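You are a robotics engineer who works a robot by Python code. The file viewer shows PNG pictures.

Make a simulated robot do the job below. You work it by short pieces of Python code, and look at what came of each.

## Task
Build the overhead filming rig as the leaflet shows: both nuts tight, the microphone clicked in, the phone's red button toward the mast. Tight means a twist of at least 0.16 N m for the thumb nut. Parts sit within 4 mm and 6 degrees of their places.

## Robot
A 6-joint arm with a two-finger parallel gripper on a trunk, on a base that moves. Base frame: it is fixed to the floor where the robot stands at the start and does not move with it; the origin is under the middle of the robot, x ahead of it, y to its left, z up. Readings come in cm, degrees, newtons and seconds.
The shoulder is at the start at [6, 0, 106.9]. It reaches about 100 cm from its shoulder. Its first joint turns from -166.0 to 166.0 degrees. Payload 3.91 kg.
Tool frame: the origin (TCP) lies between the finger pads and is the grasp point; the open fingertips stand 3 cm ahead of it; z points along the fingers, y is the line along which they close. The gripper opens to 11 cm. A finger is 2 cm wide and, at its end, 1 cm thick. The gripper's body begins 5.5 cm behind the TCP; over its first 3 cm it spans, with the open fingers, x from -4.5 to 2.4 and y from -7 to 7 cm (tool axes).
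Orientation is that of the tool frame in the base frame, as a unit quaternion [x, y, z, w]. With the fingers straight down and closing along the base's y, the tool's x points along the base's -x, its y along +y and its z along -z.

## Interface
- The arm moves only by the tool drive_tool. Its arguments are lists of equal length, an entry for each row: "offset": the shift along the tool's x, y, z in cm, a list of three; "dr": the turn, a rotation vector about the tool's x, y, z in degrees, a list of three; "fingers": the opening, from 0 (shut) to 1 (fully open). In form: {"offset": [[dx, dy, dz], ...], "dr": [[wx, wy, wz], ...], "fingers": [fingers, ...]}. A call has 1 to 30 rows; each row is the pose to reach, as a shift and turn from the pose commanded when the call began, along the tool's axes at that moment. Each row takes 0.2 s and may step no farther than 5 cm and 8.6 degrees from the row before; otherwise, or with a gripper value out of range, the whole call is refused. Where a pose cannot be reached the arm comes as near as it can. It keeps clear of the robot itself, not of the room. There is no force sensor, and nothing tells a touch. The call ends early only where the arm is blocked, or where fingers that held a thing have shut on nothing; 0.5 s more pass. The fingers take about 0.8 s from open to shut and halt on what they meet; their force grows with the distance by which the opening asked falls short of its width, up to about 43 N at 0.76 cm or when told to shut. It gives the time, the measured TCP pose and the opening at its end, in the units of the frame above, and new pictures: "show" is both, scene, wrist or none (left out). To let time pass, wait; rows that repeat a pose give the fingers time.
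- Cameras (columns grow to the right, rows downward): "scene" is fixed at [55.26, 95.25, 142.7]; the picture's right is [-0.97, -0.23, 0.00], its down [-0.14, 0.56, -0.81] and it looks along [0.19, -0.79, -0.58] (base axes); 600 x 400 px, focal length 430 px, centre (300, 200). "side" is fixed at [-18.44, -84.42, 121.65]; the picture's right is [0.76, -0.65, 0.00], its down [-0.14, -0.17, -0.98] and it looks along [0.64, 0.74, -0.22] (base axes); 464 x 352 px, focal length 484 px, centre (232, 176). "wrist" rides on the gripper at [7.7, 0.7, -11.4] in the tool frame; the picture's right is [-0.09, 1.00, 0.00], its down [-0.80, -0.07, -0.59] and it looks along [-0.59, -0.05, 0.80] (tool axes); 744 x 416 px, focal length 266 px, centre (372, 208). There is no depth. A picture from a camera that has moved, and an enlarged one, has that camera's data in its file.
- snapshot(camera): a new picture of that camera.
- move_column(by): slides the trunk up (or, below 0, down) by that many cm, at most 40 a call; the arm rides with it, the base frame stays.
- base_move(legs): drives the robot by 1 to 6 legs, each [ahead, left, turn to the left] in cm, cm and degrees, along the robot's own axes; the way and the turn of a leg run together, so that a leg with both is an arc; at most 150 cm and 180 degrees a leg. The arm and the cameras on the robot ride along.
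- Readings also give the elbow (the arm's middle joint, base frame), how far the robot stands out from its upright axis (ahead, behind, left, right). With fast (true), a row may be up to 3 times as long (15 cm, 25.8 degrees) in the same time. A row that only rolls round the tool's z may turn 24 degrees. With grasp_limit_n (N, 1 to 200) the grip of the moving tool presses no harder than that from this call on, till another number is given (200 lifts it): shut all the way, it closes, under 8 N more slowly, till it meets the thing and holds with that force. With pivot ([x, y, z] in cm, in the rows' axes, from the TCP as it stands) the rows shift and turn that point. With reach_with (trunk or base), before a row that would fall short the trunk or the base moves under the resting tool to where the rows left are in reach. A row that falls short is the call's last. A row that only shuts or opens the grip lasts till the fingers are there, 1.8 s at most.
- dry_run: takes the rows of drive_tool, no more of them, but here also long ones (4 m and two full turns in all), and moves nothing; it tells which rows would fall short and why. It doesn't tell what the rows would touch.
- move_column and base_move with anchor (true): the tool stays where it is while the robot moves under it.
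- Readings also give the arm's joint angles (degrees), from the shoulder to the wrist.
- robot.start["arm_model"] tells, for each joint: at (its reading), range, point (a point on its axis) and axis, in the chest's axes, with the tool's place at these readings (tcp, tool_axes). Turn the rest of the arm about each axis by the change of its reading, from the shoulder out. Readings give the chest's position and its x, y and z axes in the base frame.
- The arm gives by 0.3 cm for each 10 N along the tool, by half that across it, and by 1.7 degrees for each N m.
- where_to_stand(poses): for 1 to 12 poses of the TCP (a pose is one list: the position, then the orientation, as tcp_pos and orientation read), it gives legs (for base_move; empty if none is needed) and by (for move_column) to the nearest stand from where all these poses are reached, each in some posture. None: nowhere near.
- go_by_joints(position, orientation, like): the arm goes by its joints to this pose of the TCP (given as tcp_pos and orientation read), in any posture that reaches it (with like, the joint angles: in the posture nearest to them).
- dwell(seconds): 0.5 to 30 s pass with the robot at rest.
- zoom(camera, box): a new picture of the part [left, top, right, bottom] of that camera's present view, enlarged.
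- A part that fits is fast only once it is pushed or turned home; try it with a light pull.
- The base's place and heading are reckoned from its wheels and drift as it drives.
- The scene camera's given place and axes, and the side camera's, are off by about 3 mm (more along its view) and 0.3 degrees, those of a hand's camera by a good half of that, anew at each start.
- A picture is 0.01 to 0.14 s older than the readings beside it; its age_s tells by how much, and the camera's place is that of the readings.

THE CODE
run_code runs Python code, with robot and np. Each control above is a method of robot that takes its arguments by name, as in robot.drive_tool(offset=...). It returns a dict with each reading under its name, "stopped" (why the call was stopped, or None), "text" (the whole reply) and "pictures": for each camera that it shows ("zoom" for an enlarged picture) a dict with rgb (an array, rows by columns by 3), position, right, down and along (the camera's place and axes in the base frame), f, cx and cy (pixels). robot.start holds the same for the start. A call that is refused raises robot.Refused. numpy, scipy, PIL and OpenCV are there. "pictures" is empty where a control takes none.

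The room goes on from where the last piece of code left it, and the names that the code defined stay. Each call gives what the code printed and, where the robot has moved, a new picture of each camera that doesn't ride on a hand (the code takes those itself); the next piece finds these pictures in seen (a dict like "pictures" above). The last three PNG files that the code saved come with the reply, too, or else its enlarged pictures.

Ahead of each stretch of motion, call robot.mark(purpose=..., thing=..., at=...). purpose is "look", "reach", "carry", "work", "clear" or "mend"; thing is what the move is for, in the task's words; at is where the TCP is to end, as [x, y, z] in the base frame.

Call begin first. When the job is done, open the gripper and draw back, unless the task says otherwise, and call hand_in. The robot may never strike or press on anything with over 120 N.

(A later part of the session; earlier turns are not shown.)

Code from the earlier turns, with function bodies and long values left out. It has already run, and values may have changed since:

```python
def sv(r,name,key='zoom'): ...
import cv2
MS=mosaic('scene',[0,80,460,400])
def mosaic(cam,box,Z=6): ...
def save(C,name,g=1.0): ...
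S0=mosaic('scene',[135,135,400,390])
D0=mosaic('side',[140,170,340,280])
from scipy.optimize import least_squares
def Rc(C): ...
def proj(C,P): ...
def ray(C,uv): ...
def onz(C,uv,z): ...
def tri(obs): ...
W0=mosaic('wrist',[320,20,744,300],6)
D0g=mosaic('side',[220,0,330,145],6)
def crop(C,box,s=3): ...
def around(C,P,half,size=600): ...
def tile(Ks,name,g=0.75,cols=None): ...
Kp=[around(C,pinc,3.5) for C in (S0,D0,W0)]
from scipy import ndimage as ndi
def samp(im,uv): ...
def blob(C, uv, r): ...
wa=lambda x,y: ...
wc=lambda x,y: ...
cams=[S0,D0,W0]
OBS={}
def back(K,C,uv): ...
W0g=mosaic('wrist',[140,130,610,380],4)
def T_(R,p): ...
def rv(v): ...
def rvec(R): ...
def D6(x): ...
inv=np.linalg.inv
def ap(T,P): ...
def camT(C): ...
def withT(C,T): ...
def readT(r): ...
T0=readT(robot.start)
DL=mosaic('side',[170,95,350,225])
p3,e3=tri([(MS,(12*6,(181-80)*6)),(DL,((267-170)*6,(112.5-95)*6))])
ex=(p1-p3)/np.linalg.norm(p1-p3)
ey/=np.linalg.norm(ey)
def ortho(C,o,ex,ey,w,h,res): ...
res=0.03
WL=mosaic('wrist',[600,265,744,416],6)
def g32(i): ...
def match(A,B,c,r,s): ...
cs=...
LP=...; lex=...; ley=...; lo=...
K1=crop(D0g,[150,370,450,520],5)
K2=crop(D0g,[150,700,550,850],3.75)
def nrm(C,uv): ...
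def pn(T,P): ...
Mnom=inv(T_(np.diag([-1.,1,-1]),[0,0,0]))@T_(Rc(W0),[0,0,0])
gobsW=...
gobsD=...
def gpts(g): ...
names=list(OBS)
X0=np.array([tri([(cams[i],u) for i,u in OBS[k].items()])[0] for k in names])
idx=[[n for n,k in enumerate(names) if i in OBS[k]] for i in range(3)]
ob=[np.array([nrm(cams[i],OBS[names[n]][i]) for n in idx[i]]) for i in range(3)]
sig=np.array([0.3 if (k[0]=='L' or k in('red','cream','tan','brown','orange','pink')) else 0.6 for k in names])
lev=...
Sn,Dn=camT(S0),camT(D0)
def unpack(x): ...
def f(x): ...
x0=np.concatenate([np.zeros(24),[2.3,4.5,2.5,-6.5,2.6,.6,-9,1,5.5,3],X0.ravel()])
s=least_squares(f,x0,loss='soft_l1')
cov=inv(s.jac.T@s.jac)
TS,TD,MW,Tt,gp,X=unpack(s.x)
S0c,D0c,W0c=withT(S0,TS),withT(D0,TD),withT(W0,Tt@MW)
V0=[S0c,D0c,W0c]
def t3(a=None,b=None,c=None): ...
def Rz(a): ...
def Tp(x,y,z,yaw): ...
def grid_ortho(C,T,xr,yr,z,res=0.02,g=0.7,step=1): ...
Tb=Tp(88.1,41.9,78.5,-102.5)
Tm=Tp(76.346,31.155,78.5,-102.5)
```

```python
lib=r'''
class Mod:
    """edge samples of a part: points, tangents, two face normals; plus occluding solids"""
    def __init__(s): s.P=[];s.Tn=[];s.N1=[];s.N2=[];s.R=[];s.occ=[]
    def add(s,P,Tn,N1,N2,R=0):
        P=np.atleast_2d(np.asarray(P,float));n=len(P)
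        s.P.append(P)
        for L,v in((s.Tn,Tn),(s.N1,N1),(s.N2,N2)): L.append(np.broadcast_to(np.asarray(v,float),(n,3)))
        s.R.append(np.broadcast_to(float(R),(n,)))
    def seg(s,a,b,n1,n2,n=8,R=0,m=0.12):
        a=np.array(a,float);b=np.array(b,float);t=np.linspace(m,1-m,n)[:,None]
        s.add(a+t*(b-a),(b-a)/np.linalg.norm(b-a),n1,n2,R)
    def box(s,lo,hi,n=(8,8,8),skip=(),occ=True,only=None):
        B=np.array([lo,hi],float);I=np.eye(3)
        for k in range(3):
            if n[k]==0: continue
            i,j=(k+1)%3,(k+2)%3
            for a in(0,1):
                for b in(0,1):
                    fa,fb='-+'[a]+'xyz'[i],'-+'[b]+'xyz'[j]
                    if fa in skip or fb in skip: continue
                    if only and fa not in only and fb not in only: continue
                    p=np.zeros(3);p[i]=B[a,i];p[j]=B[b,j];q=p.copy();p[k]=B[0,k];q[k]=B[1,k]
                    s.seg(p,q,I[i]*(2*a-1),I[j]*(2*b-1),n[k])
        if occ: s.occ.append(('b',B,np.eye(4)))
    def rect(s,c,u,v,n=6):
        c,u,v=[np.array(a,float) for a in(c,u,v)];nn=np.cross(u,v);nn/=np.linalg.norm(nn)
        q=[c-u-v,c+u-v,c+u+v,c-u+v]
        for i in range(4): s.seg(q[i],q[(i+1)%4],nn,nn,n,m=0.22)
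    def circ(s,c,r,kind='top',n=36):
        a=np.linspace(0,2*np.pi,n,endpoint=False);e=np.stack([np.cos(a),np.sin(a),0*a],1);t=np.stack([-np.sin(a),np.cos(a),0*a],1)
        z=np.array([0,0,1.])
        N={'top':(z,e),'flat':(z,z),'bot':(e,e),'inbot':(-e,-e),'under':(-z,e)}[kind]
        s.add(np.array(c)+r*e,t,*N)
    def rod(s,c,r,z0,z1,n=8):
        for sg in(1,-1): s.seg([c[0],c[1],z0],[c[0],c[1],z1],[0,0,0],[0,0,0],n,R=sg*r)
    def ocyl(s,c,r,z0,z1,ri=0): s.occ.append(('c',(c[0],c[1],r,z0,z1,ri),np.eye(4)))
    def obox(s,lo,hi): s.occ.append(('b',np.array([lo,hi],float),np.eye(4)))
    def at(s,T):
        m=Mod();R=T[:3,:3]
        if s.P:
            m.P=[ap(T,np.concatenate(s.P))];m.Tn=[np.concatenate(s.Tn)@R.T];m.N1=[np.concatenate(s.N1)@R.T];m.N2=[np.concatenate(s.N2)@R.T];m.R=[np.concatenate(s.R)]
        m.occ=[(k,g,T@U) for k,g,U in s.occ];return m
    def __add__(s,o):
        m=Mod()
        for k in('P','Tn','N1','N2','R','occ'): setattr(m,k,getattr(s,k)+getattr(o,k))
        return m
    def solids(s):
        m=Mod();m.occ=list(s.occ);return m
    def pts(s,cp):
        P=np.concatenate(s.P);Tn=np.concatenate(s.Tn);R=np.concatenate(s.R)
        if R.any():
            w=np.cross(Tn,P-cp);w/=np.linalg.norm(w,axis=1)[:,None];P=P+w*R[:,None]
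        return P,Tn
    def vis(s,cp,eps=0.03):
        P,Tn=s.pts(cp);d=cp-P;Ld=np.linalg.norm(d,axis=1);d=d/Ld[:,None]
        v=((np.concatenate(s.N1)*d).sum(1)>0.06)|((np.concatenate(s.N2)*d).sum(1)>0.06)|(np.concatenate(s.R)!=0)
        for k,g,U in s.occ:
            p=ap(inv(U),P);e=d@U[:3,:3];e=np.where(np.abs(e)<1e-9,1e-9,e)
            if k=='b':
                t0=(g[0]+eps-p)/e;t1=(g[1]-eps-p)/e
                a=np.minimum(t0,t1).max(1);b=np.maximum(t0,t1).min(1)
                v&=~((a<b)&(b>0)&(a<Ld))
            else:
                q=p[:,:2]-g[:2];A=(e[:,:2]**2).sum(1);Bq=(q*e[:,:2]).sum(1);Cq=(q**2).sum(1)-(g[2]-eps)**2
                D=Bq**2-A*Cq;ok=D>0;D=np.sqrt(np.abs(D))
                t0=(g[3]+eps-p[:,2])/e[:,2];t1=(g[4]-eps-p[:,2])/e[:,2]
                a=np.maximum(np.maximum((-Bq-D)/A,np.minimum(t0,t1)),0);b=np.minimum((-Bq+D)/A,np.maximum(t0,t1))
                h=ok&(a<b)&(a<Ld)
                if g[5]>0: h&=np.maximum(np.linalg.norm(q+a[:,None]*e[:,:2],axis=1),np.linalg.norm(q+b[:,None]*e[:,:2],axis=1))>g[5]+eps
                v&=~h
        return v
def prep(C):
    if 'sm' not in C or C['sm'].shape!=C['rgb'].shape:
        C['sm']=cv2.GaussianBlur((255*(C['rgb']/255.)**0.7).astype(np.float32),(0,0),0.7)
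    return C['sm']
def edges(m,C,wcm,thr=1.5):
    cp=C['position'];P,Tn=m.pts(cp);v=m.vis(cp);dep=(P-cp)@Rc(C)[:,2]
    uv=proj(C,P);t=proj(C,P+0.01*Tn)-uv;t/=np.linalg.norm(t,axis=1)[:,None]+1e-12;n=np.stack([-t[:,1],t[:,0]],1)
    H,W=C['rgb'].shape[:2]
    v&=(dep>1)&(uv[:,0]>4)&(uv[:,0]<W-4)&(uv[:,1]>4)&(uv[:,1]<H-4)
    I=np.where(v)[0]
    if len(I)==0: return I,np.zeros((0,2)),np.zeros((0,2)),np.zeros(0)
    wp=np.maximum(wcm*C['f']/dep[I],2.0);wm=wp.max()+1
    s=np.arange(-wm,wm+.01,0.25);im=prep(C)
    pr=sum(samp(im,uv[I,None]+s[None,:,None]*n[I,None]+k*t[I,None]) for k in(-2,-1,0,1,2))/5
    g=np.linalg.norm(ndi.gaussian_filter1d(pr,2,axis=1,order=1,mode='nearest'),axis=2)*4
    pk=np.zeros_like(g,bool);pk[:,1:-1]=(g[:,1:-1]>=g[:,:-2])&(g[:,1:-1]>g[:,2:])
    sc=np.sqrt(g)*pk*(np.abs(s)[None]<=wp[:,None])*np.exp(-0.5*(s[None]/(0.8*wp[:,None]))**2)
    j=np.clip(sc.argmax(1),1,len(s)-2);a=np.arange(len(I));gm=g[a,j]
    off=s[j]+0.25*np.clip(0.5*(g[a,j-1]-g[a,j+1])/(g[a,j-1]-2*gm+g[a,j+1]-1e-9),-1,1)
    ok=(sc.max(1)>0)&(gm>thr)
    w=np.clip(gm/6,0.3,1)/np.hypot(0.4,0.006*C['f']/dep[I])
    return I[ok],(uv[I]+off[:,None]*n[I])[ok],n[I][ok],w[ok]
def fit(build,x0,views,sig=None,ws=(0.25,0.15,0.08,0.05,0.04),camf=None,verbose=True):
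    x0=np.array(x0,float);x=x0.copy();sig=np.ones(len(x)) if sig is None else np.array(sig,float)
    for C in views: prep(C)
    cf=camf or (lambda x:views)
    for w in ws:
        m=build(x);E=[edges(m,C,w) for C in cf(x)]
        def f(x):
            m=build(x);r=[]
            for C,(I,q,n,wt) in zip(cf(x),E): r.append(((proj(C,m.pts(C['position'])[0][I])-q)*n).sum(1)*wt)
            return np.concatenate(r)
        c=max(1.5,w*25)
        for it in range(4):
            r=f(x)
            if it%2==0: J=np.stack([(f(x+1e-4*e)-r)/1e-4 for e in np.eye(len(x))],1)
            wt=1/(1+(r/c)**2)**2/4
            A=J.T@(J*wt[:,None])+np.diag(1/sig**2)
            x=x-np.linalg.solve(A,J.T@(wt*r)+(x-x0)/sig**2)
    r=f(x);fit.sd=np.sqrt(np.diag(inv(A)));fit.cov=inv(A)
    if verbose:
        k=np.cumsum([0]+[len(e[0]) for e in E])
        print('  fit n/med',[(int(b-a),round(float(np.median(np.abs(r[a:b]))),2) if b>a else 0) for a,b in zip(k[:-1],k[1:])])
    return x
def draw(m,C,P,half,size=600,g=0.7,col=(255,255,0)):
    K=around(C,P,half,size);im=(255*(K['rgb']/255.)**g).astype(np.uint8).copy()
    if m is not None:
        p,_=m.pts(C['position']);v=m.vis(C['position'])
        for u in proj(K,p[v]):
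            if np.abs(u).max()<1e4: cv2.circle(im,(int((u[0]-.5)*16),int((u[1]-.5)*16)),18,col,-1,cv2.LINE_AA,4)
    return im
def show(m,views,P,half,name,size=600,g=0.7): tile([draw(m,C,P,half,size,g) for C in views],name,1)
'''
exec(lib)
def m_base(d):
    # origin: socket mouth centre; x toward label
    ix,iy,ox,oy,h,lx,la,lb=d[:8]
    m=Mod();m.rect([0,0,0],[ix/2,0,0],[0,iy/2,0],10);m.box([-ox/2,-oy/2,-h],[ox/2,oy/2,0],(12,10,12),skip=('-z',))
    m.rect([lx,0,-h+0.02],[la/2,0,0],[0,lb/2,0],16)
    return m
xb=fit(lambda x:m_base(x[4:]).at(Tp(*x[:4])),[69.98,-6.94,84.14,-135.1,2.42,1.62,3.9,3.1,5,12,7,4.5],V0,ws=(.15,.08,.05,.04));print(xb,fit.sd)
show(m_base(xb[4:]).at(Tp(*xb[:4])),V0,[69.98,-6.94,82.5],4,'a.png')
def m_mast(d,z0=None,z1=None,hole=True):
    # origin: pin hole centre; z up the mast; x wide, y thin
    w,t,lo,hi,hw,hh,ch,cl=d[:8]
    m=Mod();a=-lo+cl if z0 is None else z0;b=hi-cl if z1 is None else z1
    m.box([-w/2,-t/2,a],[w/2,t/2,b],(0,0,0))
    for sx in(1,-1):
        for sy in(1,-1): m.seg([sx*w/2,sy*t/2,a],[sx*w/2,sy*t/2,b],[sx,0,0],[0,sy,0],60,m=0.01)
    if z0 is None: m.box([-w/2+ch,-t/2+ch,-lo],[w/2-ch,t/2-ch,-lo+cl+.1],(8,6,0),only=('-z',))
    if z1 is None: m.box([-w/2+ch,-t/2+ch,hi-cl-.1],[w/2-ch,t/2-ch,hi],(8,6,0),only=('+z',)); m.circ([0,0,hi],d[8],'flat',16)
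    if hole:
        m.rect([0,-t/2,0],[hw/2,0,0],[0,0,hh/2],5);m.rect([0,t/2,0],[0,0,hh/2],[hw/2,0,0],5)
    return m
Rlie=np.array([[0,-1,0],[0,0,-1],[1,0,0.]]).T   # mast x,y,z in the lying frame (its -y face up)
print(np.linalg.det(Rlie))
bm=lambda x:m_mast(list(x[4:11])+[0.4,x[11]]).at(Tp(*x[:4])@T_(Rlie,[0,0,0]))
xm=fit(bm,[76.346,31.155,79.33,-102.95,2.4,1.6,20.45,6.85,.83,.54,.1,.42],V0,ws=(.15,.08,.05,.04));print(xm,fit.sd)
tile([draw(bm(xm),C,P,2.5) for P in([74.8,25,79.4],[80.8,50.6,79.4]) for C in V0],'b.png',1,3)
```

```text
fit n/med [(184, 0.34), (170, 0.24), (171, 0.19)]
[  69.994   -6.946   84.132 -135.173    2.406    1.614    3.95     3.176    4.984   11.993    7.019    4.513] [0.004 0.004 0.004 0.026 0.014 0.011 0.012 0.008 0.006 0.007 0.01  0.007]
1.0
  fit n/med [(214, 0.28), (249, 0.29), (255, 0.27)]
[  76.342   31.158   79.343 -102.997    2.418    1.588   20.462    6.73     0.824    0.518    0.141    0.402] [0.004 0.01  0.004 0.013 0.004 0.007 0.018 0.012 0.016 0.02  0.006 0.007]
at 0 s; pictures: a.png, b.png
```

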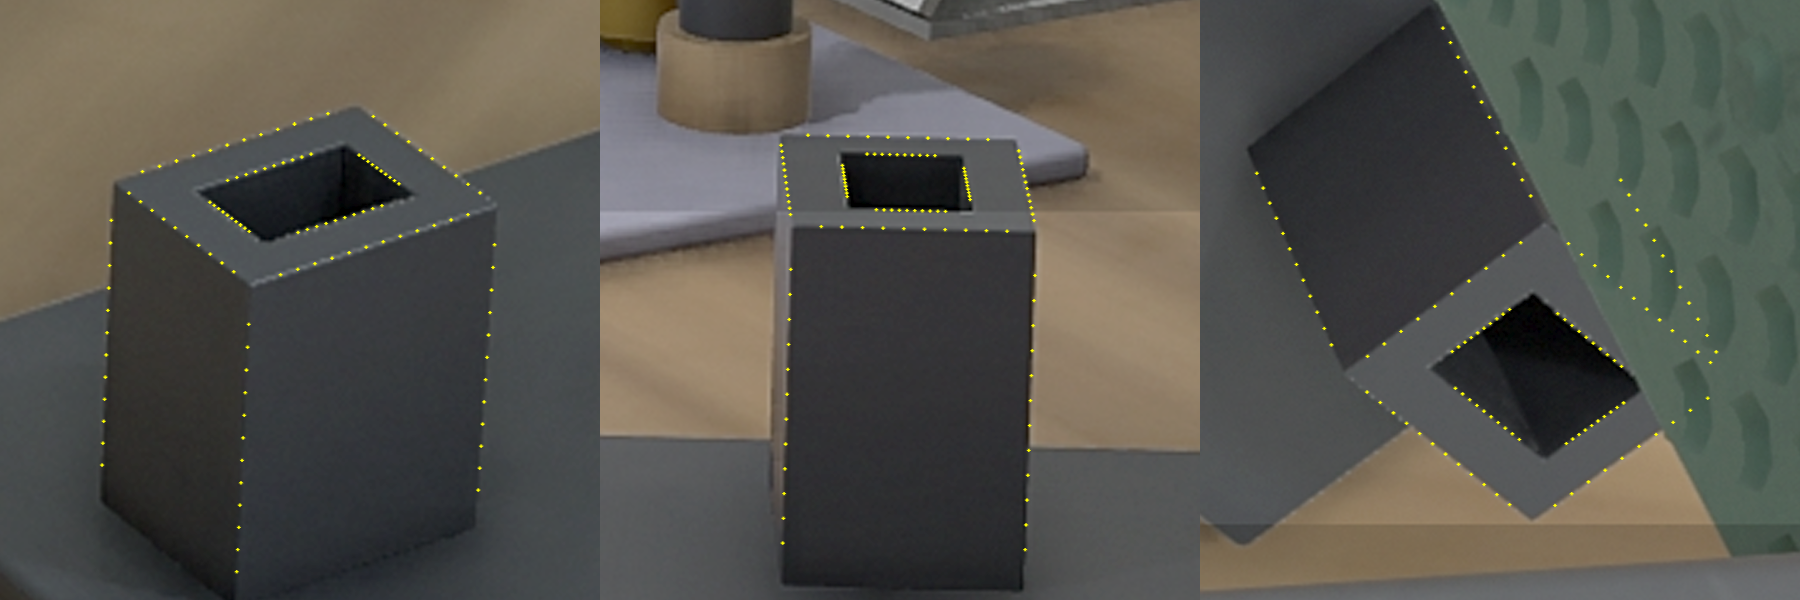

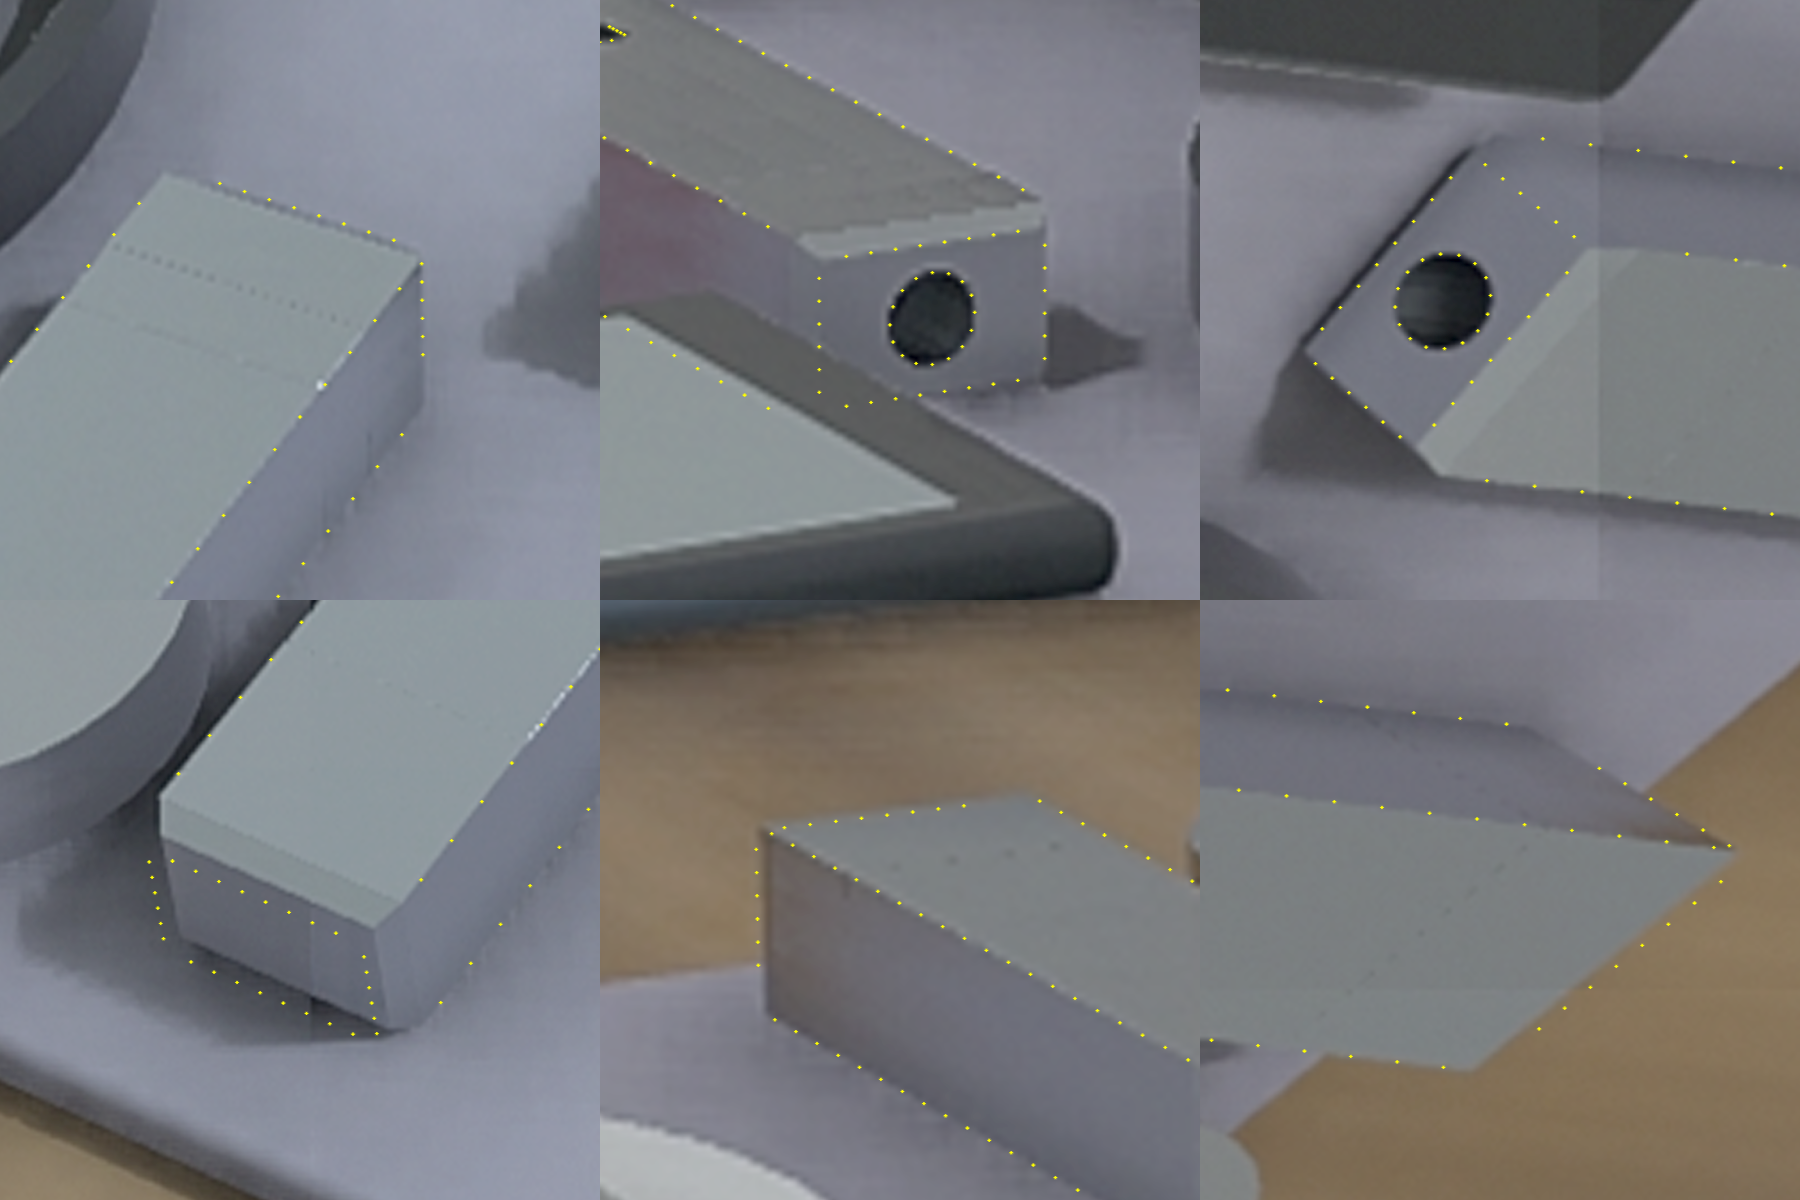

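```python
def m_mast(d,z0=None,z1=None,hole=True):
    w,t,lo,hi,hw,hh,cx,cy,cl,rm=d
    m=Mod();a=-lo+cl if z0 is None else z0;b=hi-cl if z1 is None else z1
    m.box([-w/2,-t/2,a],[w/2,t/2,b],(8,0,0),only=['x']+(['-z'] if z0 is None else [])+(['+z'] if z1 is None else []))
    for sx in(1,-1):
        for sy in(1,-1): m.seg([sx*w/2,sy*t/2,a],[sx*w/2,sy*t/2,b],[sx,0,0],[0,sy,0],60,m=0.01)
    if z0 is None: m.box([-w/2+cx,-t/2+cy,-lo],[w/2-cx,t/2-cy,-lo+cl+.1],(8,6,0),only=('-z',))
    if z1 is None: m.box([-w/2+cx,-t/2+cy,hi-cl-.1],[w/2-cx,t/2-cy,hi],(8,6,0),only=('+z',)); m.circ([0,0,hi],rm,'flat',16)
    if hole:
        m.rect([0,-t/2,0],[hw/2,0,0],[0,0,hh/2],5);m.rect([0,t/2,0],[0,0,hh/2],[hw/2,0,0],5)
    return m
bm=lambda x:m_mast(x[4:]).at(Tp(*x[:4])@T_(Rlie,[0,0,0]))
xm=fit(bm,[76.342,31.158,79.34,-103,2.41,1.6,20.32,6.73,.82,.52,.12,.14,.25,.4],V0,ws=(.08,.05,.04));print('mast',xm)
dmast=xm[4:].copy()
tile([draw(bm(xm),C,P,2.,450) for P,C in(([74.8,25,79.4],D0c),([74.8,25,79.4],W0c),([80.8,50.6,79.4],S0c))],'a.png',1,3)
def kp(a,b,c): return tri([(V0[i],back(Kp[i],cams[i],(u[0]-600*i,u[1]))) for i,u in enumerate((a,b,c)) if u])[0]
print('tip',kp((390,147),(1027,373),None),kp((328,134),(1069,365),None),'shoulder',kp((355,297),(863,325),(1470,261)),kp(None,(863,358),(1450,240)),'head',kp((325,290),(824,237),(1614,309)),kp((285,378),(755,213),(1737,305)))
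def m_boom(d,ring=True):
    hs,ox,oy,ix,iy,bw,bh,bl,th,tl,s1,s2,s3,rc,ro,ri,rh,rl=d
    m=Mod();m.box([-ox/2,-oy/2,0],[ox/2,oy/2,hs],(10,10,12));m.rect([0,0,hs],[ix/2,0,0],[0,iy/2,0],10)
    m.box([ox/2,-bw/2,0],[bl,bw/2,bh],(30,8,0),skip=('-x',));m.box([-tl,-bw/2,0],[-ox/2,bw/2,th],(16,8,4),skip=('+x',))
    m.rod([-s1,0],.3,th,th+3.4,12);m.rod([s2,0],.3,bh,bh+1.4,6)
    if ring:
        m.circ([rc,0,rh],ro,'top',60);m.circ([rc,0,rh],ri,'flat',60);m.circ([rc,0,0],ro,'bot',60);m.ocyl([rc,0],ro,0,rh,ri);m.circ([rc,0,0.3],rl,'flat',60)
    return m
bb=lambda x:m_boom(x[4:]).at(Tp(*x[:4]))
xo=fit(bb,[88.33,41.95,78.55,-103,4.8,3.44,2.64,2.42,1.62,2.3,2.2,14.65,1.2,7.1,5.6,3.9,6.5,20.4,6.7,6.15,1.2,5.3],V0,ws=(.4,.3,.2,.15,.08,.05,.04));print('boom',xo)
tile([draw(bb(xo),C,P,8) for P in([88.3,42,81],[83.8,22,79.4]) for C in V0],'b.png',1,3)
```

```text
fit n/med [(245, 0.27), (264, 0.29), (273, 0.26)]
mast [  76.34    31.157   79.346 -102.992    2.418    1.589   20.295    6.729    0.824    0.516    0.144    0.142    0.239    0.402]
tip [73.228 30.346 78.954] [73.938 30.372 78.955] shoulder [72.941 32.953 79.007] [72.895 32.95  78.648] head [73.049 33.811 79.892] [73.141 35.234 79.858]
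  fit n/med [(464, 0.56), (448, 0.65), (395, 0.43)]
boom [  88.386   42.001   78.57  -103.013    4.753    3.472    2.658    2.425    1.61     2.325    2.186   14.755    1.136    7.167    5.604    4.003
    6.5     20.746    6.6      6.274    1.17     5.206]
at 0 s; pictures: a.png, b.png
```

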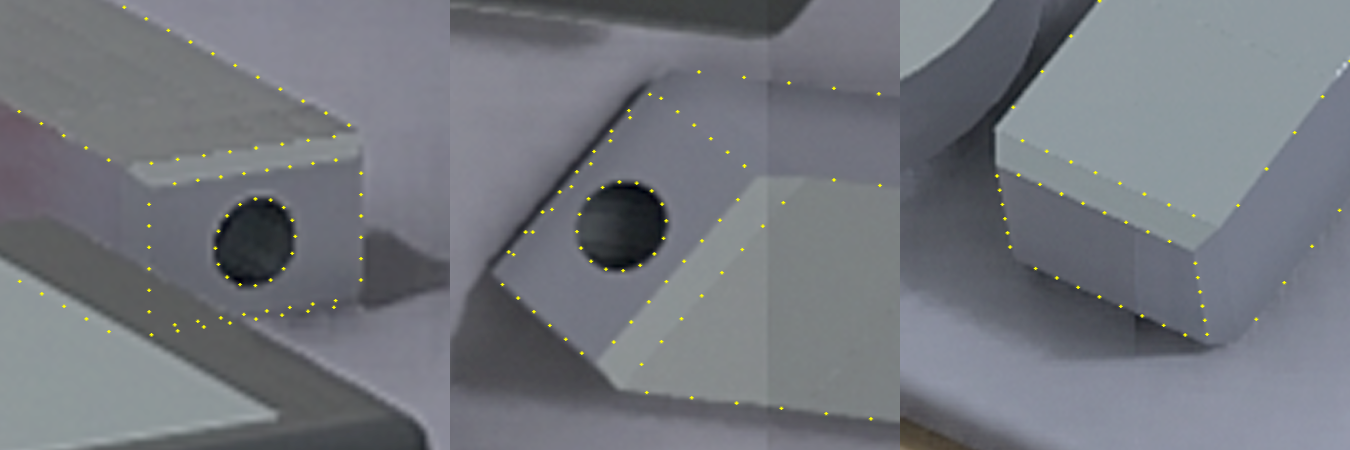

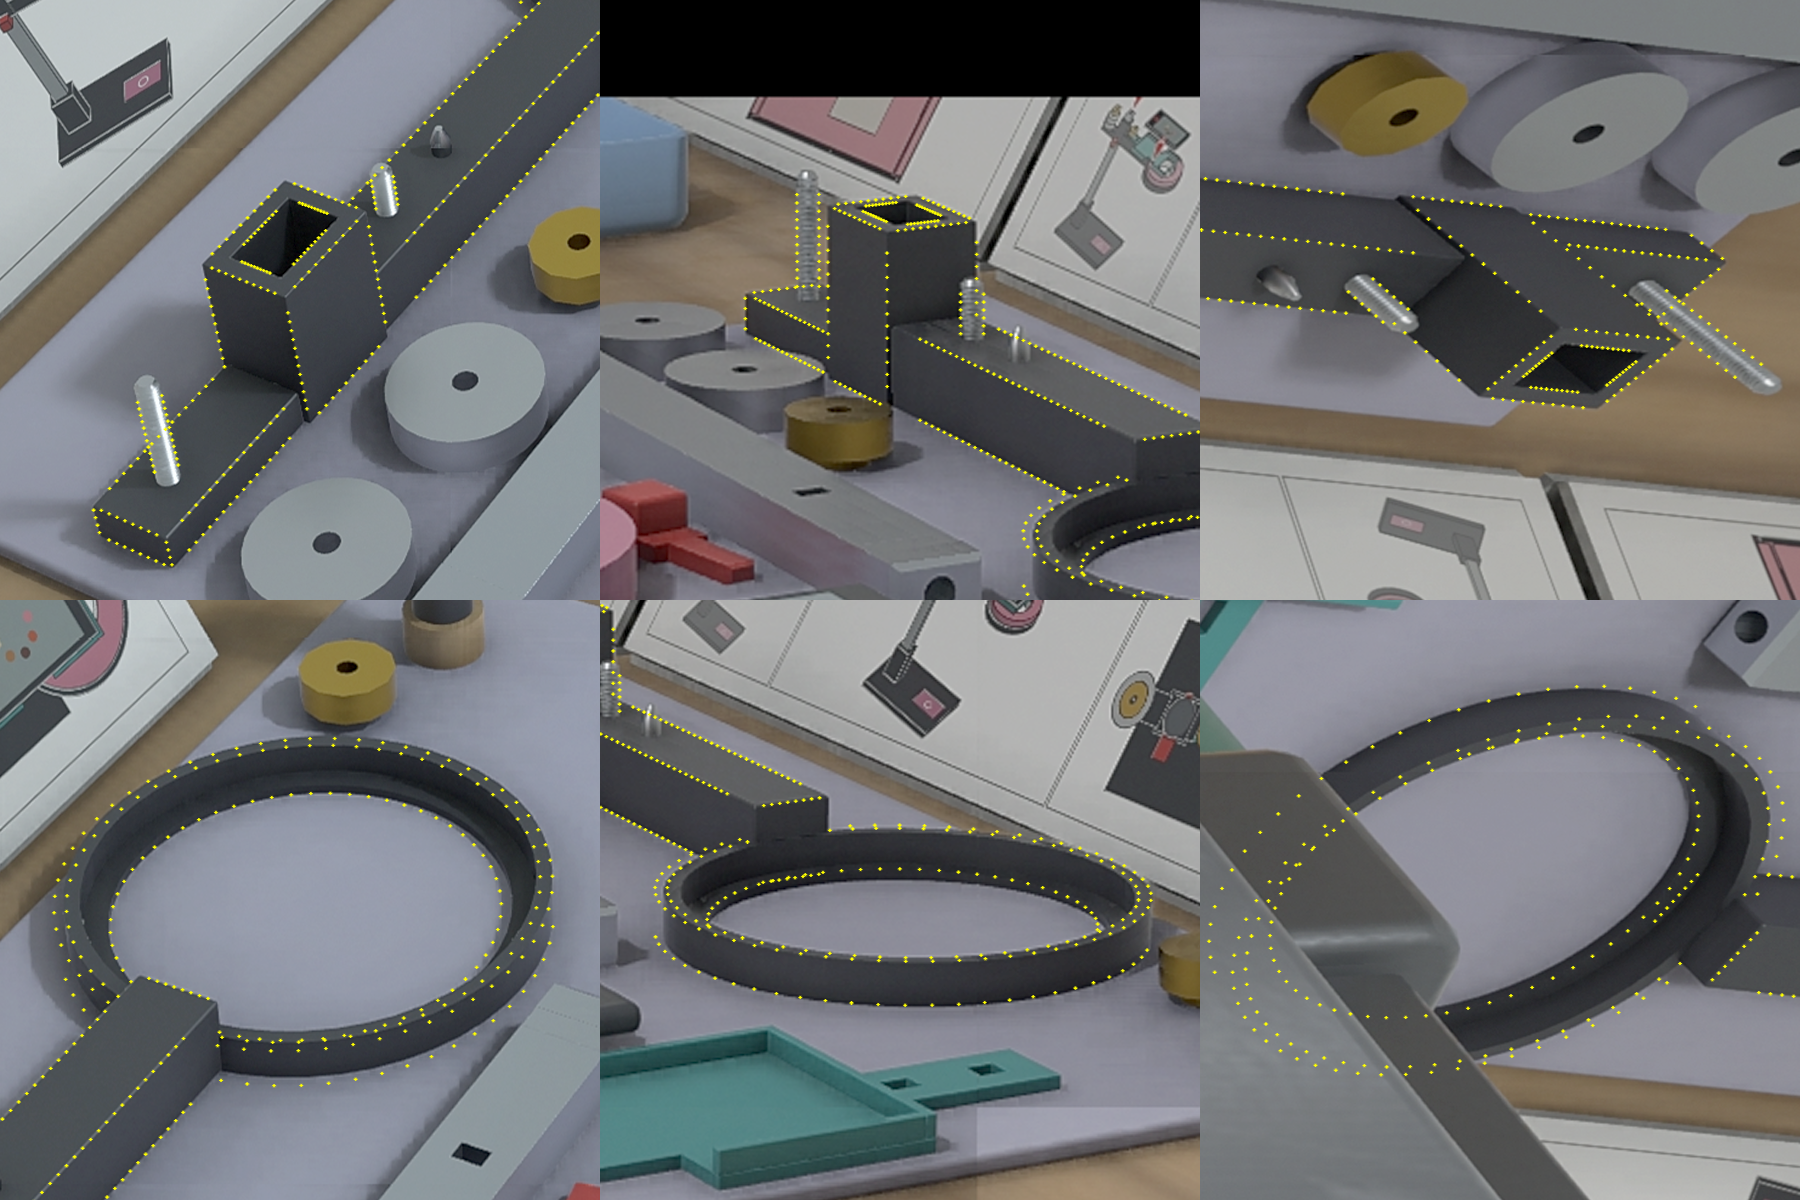

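```python
xo[17:]=[20.9,6.42,6.02,1.2,5.2]
xo=fit(bb,xo,V0[:2],ws=(.2,.15,.08,.05,.04));print('boom',xo);dboom=xo[4:].copy()
def m_pin(d):
    # origin: shaft axis at the shoulder's front face; x along the shaft
    L,sw,st,sl,hw,hl,z0,z1,pw=d
    m=Mod();m.box([0,-sw/2,-st/2],[L-.3,sw/2,st/2],(14,0,0));m.box([L-.4,-sw/2+.05,-st/2+.05],[L,sw/2-.05,st/2-.05],(0,5,3),only=('+x',))
    m.box([-sl,-pw/2,-st/2],[0,pw/2,st/2],(5,0,3),skip=('-x',))
    for sg in(1,-1): m.seg([0,sg*sw/2,st/2],[0,sg*pw/2,st/2],[1,0,0],[0,0,1],3,m=.25)
    m.box([-sl-hl,-hw/2,z0],[-sl,hw/2,z1],(8,8,8))
    return m
bp=lambda x:m_pin(x[4:]).at(Tp(*x[:4]))
xp=fit(bp,[73.7,32.92,78.83,-94,2.6,.8,.5,.8,1.55,1.5,-.28,1.1,1.6],V0,sig=[1,1,1,3]+[.2]*9,ws=(.15,.1,.08,.05,.04));print('pin',xp)
tile([draw(bp(xp),C,[73.7,32.9,79],3.2) for C in V0]+[draw(bb(xo),C,[83.8,22,79.4],8) for C in V0[:2]],'a.png',1,3)
def m_disc(r,h,ri,z0=0):
    m=Mod();m.circ([0,0,h],r,'top',48);m.circ([0,0,z0],r,'bot',48);m.rod([0,0],r,z0,h,6);m.circ([0,0,h],ri,'flat',16 if ri<1 else 48);m.ocyl([0,0],r,z0,h,ri if ri>1 else 0);return m
ZM=78.55;XD={}
for k,x0 in {'w1':[83.5,42.62,2.1,1.2,.35],'w2':[84.86,48.46,2.1,1.2,.35],'nutA':[82.27,37.26,1.4,1.39,.3],'nutB':[*t3((734,397),(852,226))[:2],1.4,1.39,.3],'pink':[*onz(S0c,(1083,856),80.3)[:2],5.9,1.8,3.6]}.items():
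    XD[k]=fit(lambda x:m_disc(*x[2:],z0=.35*(k[0]=='n')).at(Tp(x[0],x[1],ZM,0)),x0,V0 if k!='nutB' else V0[:2],ws=(.3,.2,.1,.05,.04) if k=='pink' else (.15,.1,.05,.04));print(k,XD[k])
def m_diff(R,t,ro,ri,h):
    m=m_disc(ro,h,ri,t);m.circ([0,0,t],R,'top',60);return m
XD['diff']=fit(lambda x:m_diff(*x[2:]).at(Tp(x[0],x[1],ZM,0)),[*onz(S0c,(872,1118),80.2)[:2],5.95,.2,3.55,3.25,1.6],V0,ws=(.3,.2,.1,.05,.04));print(XD['diff'])
mall=m_diff(*XD['diff'][2:]).at(Tp(*XD['diff'][:2],ZM,0))
for k in ['w1','w2','nutA','nutB','pink']: mall=mall+m_disc(*XD[k][2:],z0=.35*(k[0]=='n')).at(Tp(*XD[k][:2],ZM,0))
tile([draw(mall,S0c,[73,42,79],15,1000),draw(mall,D0c,[73,42,79],15,1000)],'b.png',1)
tile([draw(None,C,[84.3,10,81.5],5,700) for C in V0[:2]],'c.png',1)
```

```text
fit n/med [(509, 0.29), (452, 0.29)]
boom [  88.382   42.004   78.561 -102.984    4.766    3.477    2.658    2.43     1.61     2.298    2.216   14.734    1.157    7.167    5.613    3.981
    6.5     20.987    6.49     6.051    1.179    5.065]
  fit n/med [(137, 0.33), (134, 0.32), (135, 0.58)]
pin [ 73.72   32.923  78.787 -93.427   2.636   0.817   0.472   0.849   1.52    1.462  -0.225   1.118   1.578]
  fit n/med [(96, 0.31), (82, 0.31), (99, 0.39)]
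w1 [83.505 42.619  2.101  1.191  0.33 ]
  fit n/med [(94, 0.32), (76, 0.25), (94, 0.45)]
w2 [84.854 48.464  2.1    1.19   0.333]
  fit n/med [(98, 0.67), (99, 0.72), (99, 0.55)]
nutA [82.276 37.266  1.359  1.386  0.297]
  fit n/med [(98, 0.45), (88, 0.64)]
nutB [85.588 12.218  1.365  1.392  0.283]
  fit n/med [(128, 0.19), (119, 0.25), (128, 0.24)]
pink [66.214 34.817  5.996  1.587  3.662]
  fit n/med [(188, 0.18), (160, 0.55), (95, 0.2)]
[70.169 46.865  5.998  0.289  3.599  3.281  1.588]
at 0 s; pictures: a.png, b.png, c.png
```

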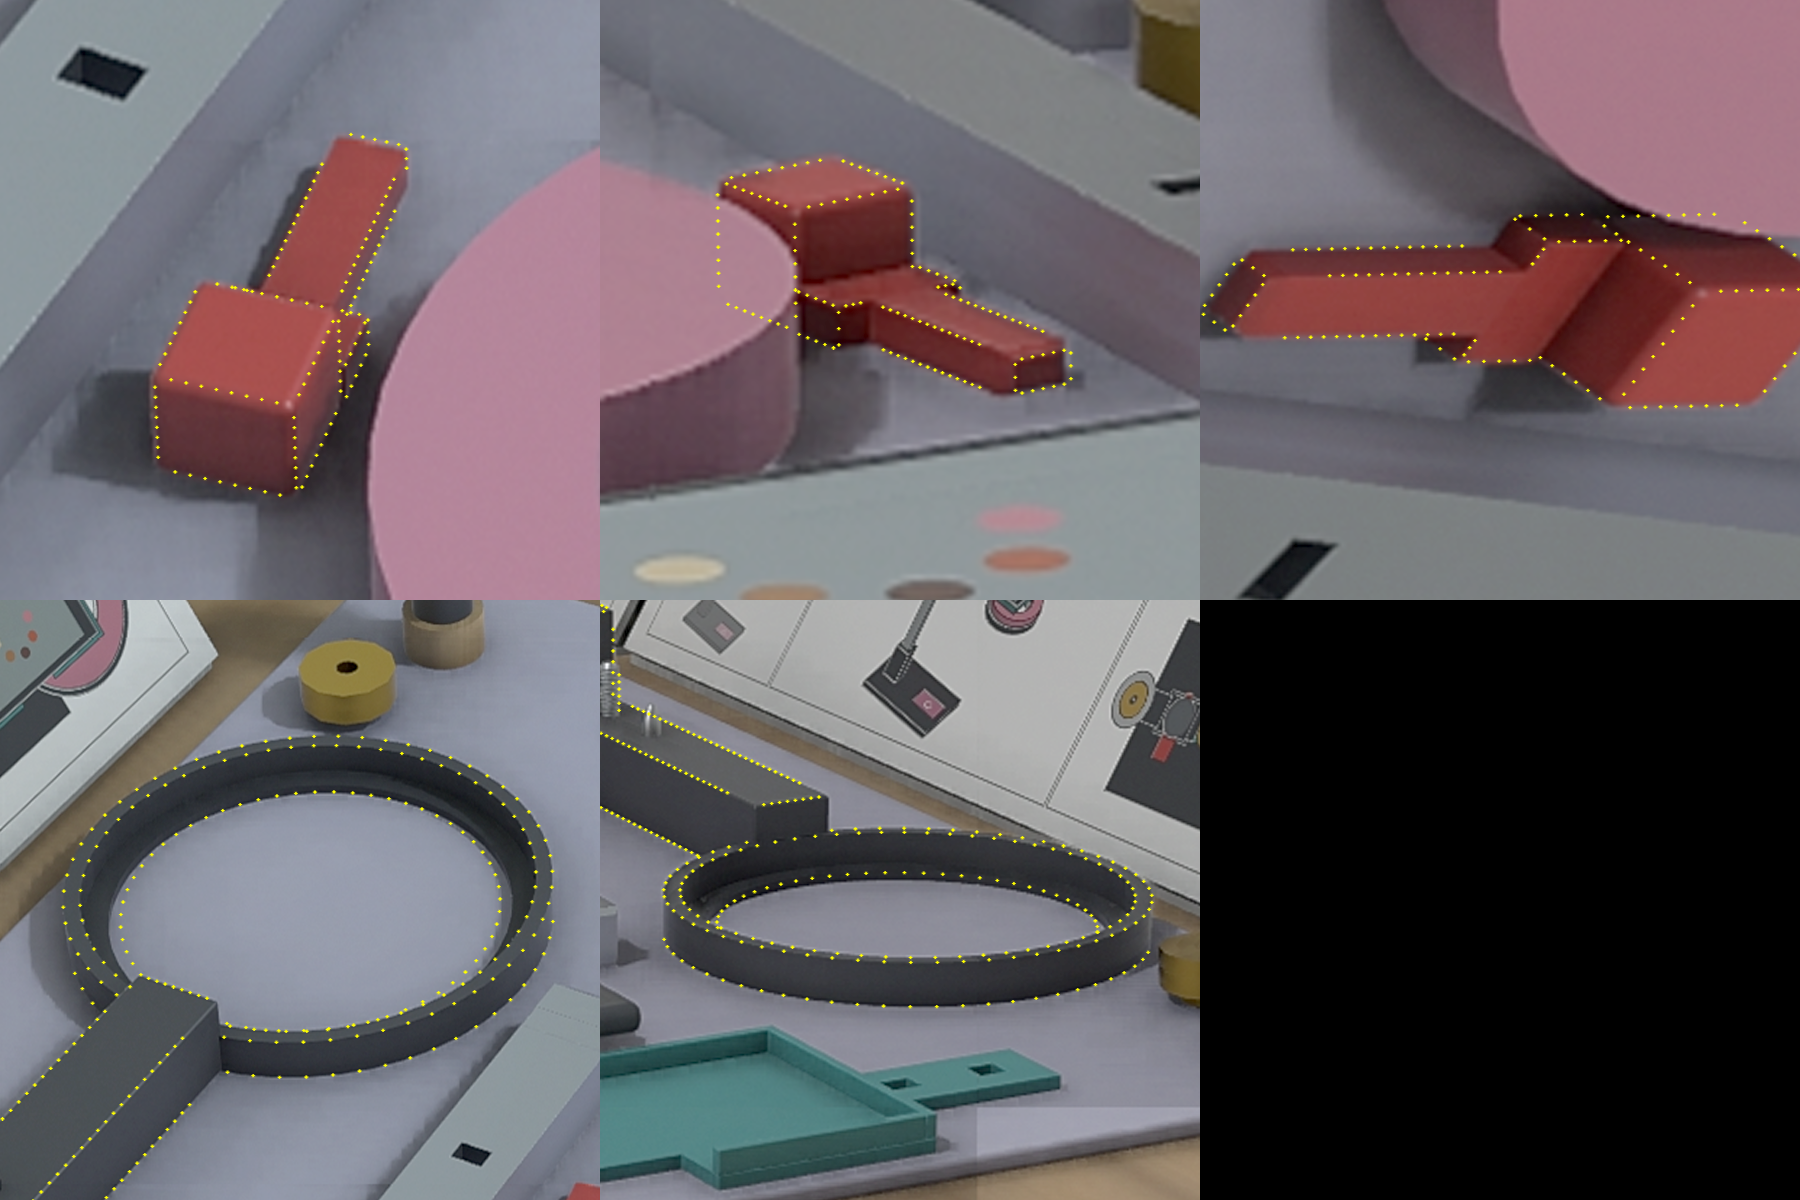

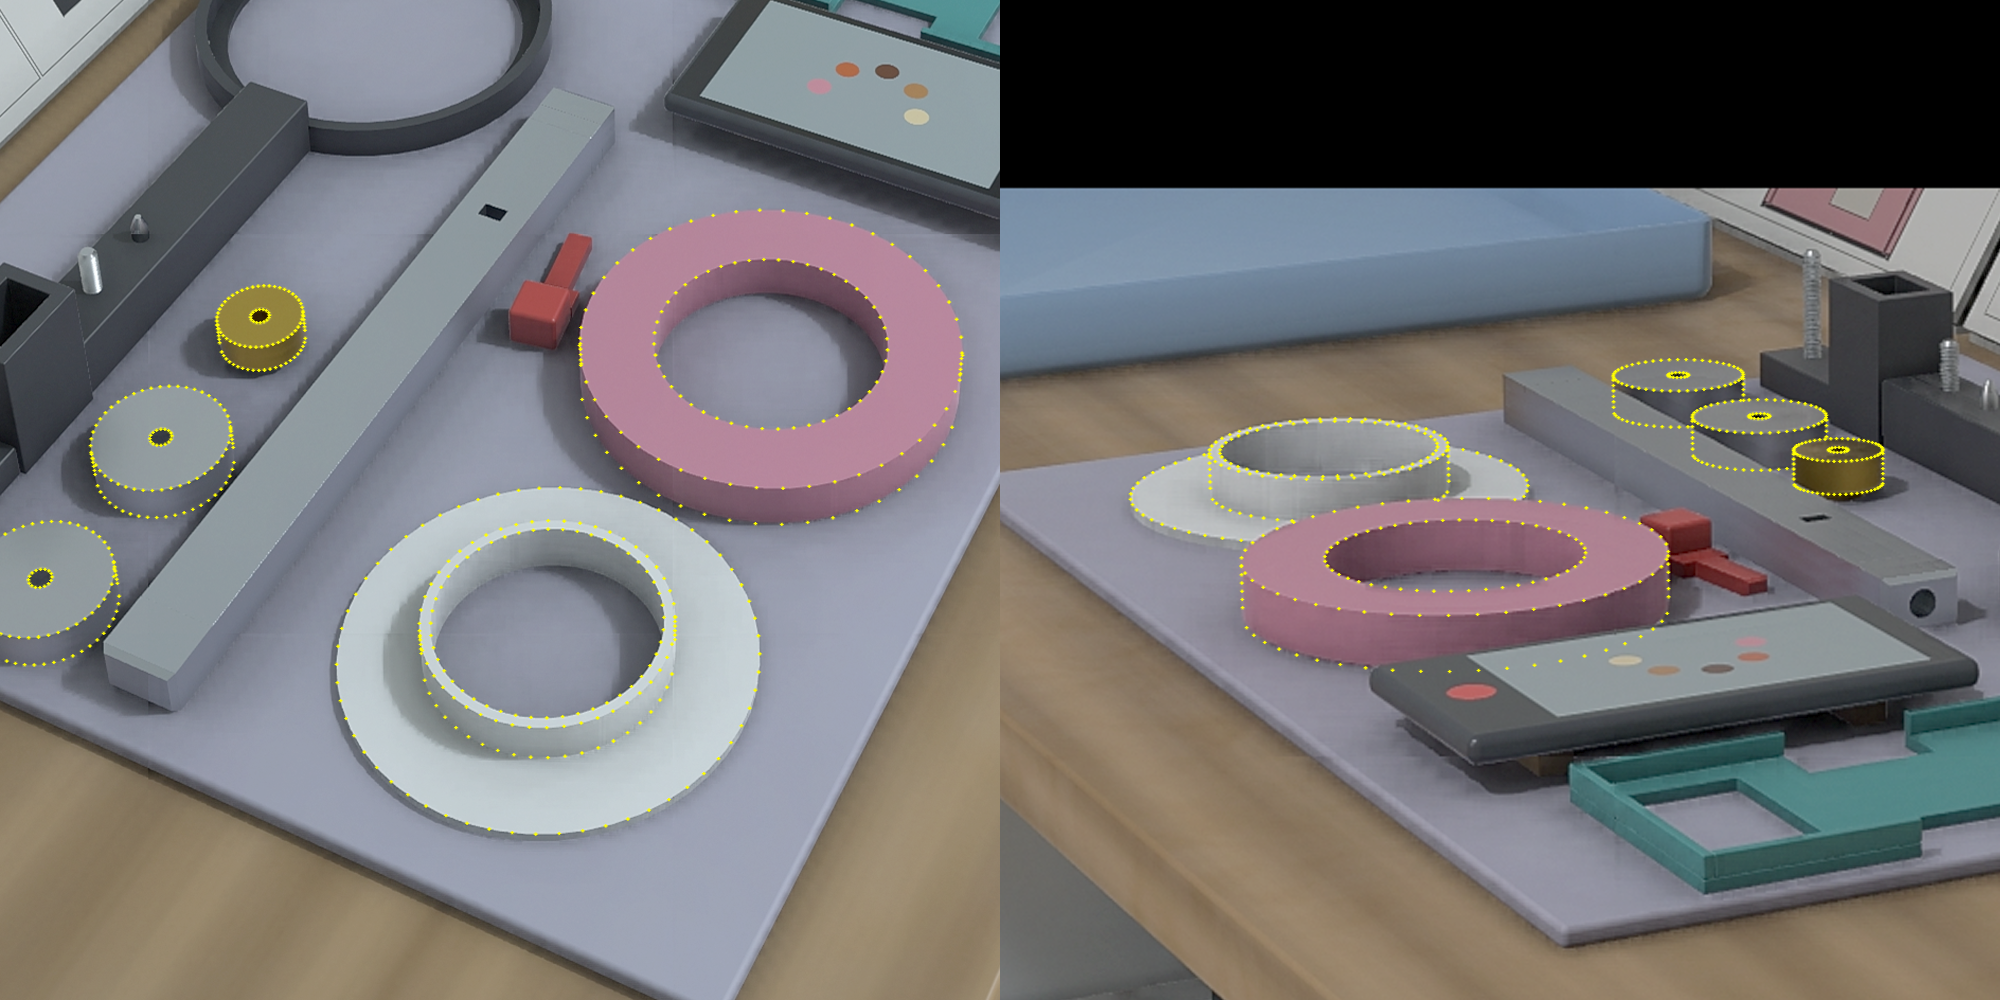

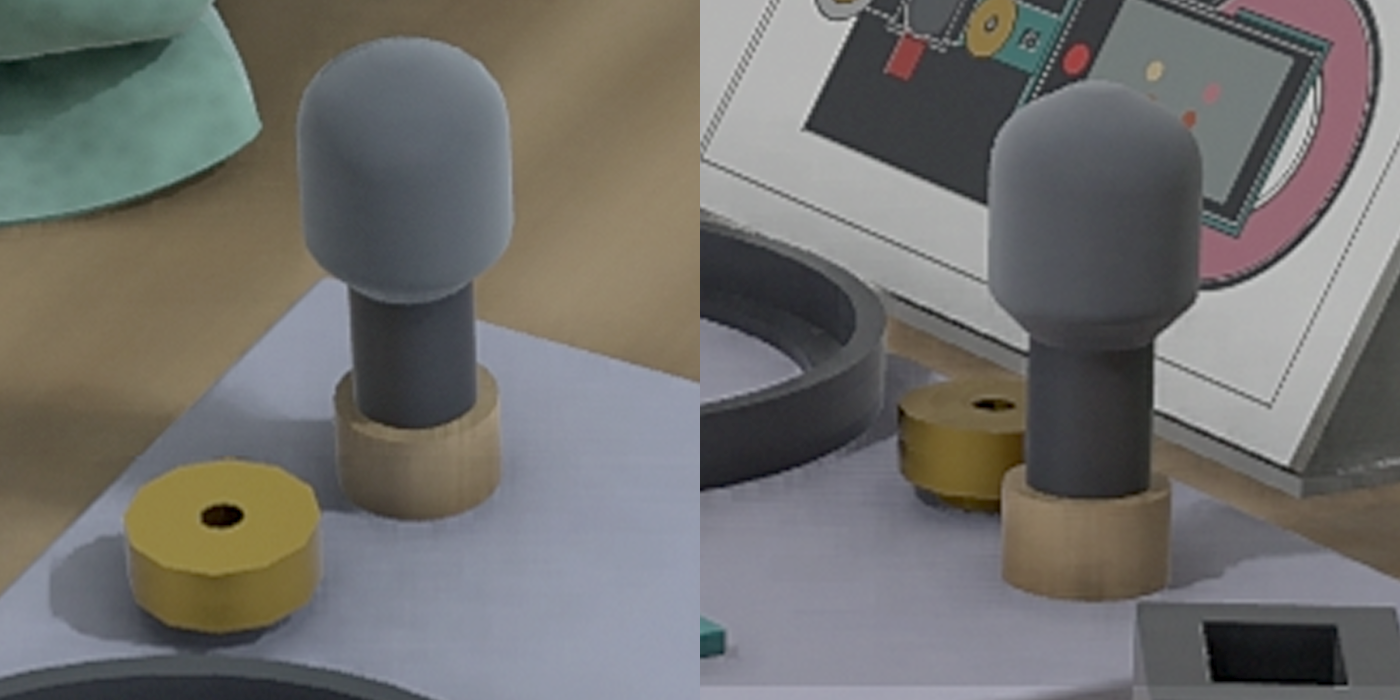

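```python
AM=robot.start['arm_model'];q0=np.array(AM['at']);JI=[0,1,3,4,5,6];RG=np.array(AM['range'])
def fk(q,allp=False):
    T=np.eye(4);ps=[]
    for i in JI:
        a=np.array(AM['axis'][i]);a/=np.linalg.norm(a);p=np.array(AM['point'][i]);R=rv(a*(q[i]-q0[i]))
        ps.append(ap(T,p));T=T@T_(R,p-R@p)
    U,_,Vt=np.linalg.svd(np.array(AM['tool_axes']).T)
    T=T@T_(U@Vt,AM['tcp'])
    return (T,np.array(ps)) if allp else T
def err6(A,B): # B relative to A, in world axes
    return np.concatenate([B[:3,3]-A[:3,3],rvec(B[:3,:3]@A[:3,:3].T)])
def ik(T,q):
    q=np.array(q,float)
    for it in range(40):
        A=fk(q);e=err6(A,T)
        if np.abs(e).max()<0.01: break
        J=np.stack([err6(A,fk(q+0.01*np.eye(7)[i]))/0.01 for i in JI],1)
        d=np.linalg.solve(J.T@J+1e-4*np.eye(6),J.T@e);q[JI]+=d*min(1,15/np.abs(d).max())
    return q,np.abs(e).max()
def down(p,yaw): # fingers down, tool x (camera side) toward yaw
    return T_(Rz(yaw)@np.diag([1.,-1,-1]),p)
def tr(x=0,y=0,z=0): return T_(np.eye(3),[x,y,z])
def interp(A,B,s): return T_(rv(s*rvec(B[:3,:3]@A[:3,:3].T))@A[:3,:3],A[:3,3]*(1-s)+B[:3,3]*s)
Tmast0=Tp(*xm[:4])@T_(Rlie,[0,0,0]);Tsock=Tp(*xb[:4]);dbase=xb[4:].copy()
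def Gmast(a,zg=-9.9):
    c,s=np.cos(np.radians(a)),np.sin(np.radians(a))
    z=np.array([0,c,-s]);x=np.array([0,s,c]);y=np.cross(z,x)
    tip=np.array([0,0.8-(s+0.17),zg])
    return T_(np.stack([x,y,z],1),tip-3*z)
for st in [(13.5,15,0),(15.5,22,0)]:
  for a in (0,20,30):
    CH=Tp(st[0],st[1],106.89,st[2]);G=Gmast(a)
    seq=[CH@fk(q0),Tmast0@G,tr(z=15)@Tmast0@G,Tsock@tr(z=22)@G,Tsock@tr(z=15.3)@G,Tsock@tr(z=15.3)@G@tr(z=-5)]
    q=q0.copy();print(st,a);mn=99
    for A,B in zip(seq[:-1],seq[1:]):
        for s in np.linspace(0,1,15): q,e=ik(inv(CH)@interp(A,B,s),q);mn=min(mn,abs(q[5]))
        print('   ',q[JI].round(0),round(e,2),round(mn))
CH=Tp(13.5,15,106.89,0)
for p in([84.9,48.5,81.7],[87.5,38,81.7],[74,-3,108],[70,-7,118],[55,-22,105],[84,8.7,88]): print(p,ik(inv(CH)@down(p,180),q0))
```

```text
(13.5, 15, 0) 0
    [-29.  68.  58.   0.  54. -48.] 0.0 49
    [-29.  56.  56.   0.  68. -48.] 0.01 49
    [  19.   61.  117. -154.   88.   -1.] 0.0 49
    [  19.   72.  113. -154.   94.    2.] 0.0 49
    [  14.   73.  119. -149.  100.    6.] 0.0 49
(13.5, 15, 0) 20
    [-23.  65.  64.  25.  42. -71.] 0.0 40
    [-23.  51.  64.  20.  54. -64.] 0.01 40
    [  20.   48.  118. -151.   57.   -7.] 0.01 35
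    [  20.   59.  116. -154.   65.   -3.] 0.0 35
    [  16.   56.  123. -151.   69.   -1.] 0.0 35
(13.5, 15, 0) 30
    [-19.  64.  66.  41.  40. -88.] 0.0 38
    [-20.  50.  67.  33.  51. -76.] 0.01 38
    [  20.   42.  117. -147.   42.  -13.] 0.0 28
    [  21.   53.  115. -152.   49.   -6.] 0.0 28
    [  17.   48.  122. -149.   51.   -6.] 0.0 28
(15.5, 22, 0) 0
    [-24.  64.  68.   0.  48. -53.] 0.0 46
    [-24.  51.  67.   0.  63. -53.] 0.01 46
    [  32.   61.  115. -167.   86.   -1.] 0.0 46
    [  32.   71.  111. -167.   92.    0.] 0.0 46
    [  30.   73.  118. -164.  100.    3.] 0.0 46
(15.5, 22, 0) 20
    [-17.  62.  72.  28.  40. -80.] 0.0 39
    [-17.  47.  72.  22.  53. -72.] 0.01 39
    [  32.   47.  116. -165.   54.   -4.] 0.0 30
    [  32.   58.  114. -166.   63.   -2.] 0.0 30
    [  30.   56.  122. -165.   67.   -1.] 0.0 30
(15.5, 22, 0) 30
    [-13.  62.  72.  44.  41. -97.] 0.0 39
    [-13.  47.  73.  35.  52. -84.] 0.01 39
    [  33.   42.  114. -162.   37.   -8.] 0.0 22
    [  33.   53.  113. -165.   46.   -4.] 0.0 22
    [  31.   48.  120. -164.   48.   -4.] 0.0 22
[84.9, 48.5, 81.7] (array([-32.119,  79.487,   0.   ,  31.361,   0.059,  69.163,  32.099]), np.float64(0.003839749858357777))
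[87.5, 38, 81.7] (array([-23.806,  76.933,   0.   ,  37.276,   0.058,  65.808,  23.783]), np.float64(0.004640137961274604))
[74, -3, 108] (array([ 11.839,  40.059,   0.   ,  65.676,   0.036,  74.305, -11.848]), np.float64(0.000559807037717519))
[70, -7, 118] (array([ 16.825,  32.975,   0.   ,  60.611,   0.031,  86.458, -16.828]), np.float64(0.0006554634118316471))
[55, -22, 105] (array([ 38.911,  34.744,   0.   ,  80.041,   0.014,  65.264, -38.916]), np.float64(9.629792346999011e-05))
[84, 8.7, 88] (array([-0.113, 62.917,  0.   , 57.374,  0.049, 59.744,  0.089]), np.float64(9.005612645296424e-05))
at 0 s; pictures: none, as the robot has not moved
```

```python
h1=t3((961,428),(740,289));h2=t3((1016,444),(697,296));print(h1,h2)
Tcr=Tp(*h1[:2],ZM,167)
Tph=Tp(65.0,22.6,ZM,-10)
tile([grid_ortho(S0c,Tcr,(-3,21),(-5,5),0.3),grid_ortho(W0c,Tcr,(-3,21),(-5,5),0.3)],'a.png',1,1)
tile([grid_ortho(S0c,Tcr,(-3,21),(-5,5),0.9),grid_ortho(W0c,Tcr,(-3,21),(-5,5),0.9)],'b.png',1,1)
tile([grid_ortho(S0c,Tph,(-9,9),(-5,5),1.69),grid_ortho(W0c,Tph,(-9,9),(-5,5),1.69)],'c.png',1,2)
```

```text
[76.179 10.949 78.961] [73.748 11.454 78.96 ]
at 0 s; pictures: a.png, b.png, c.png
```

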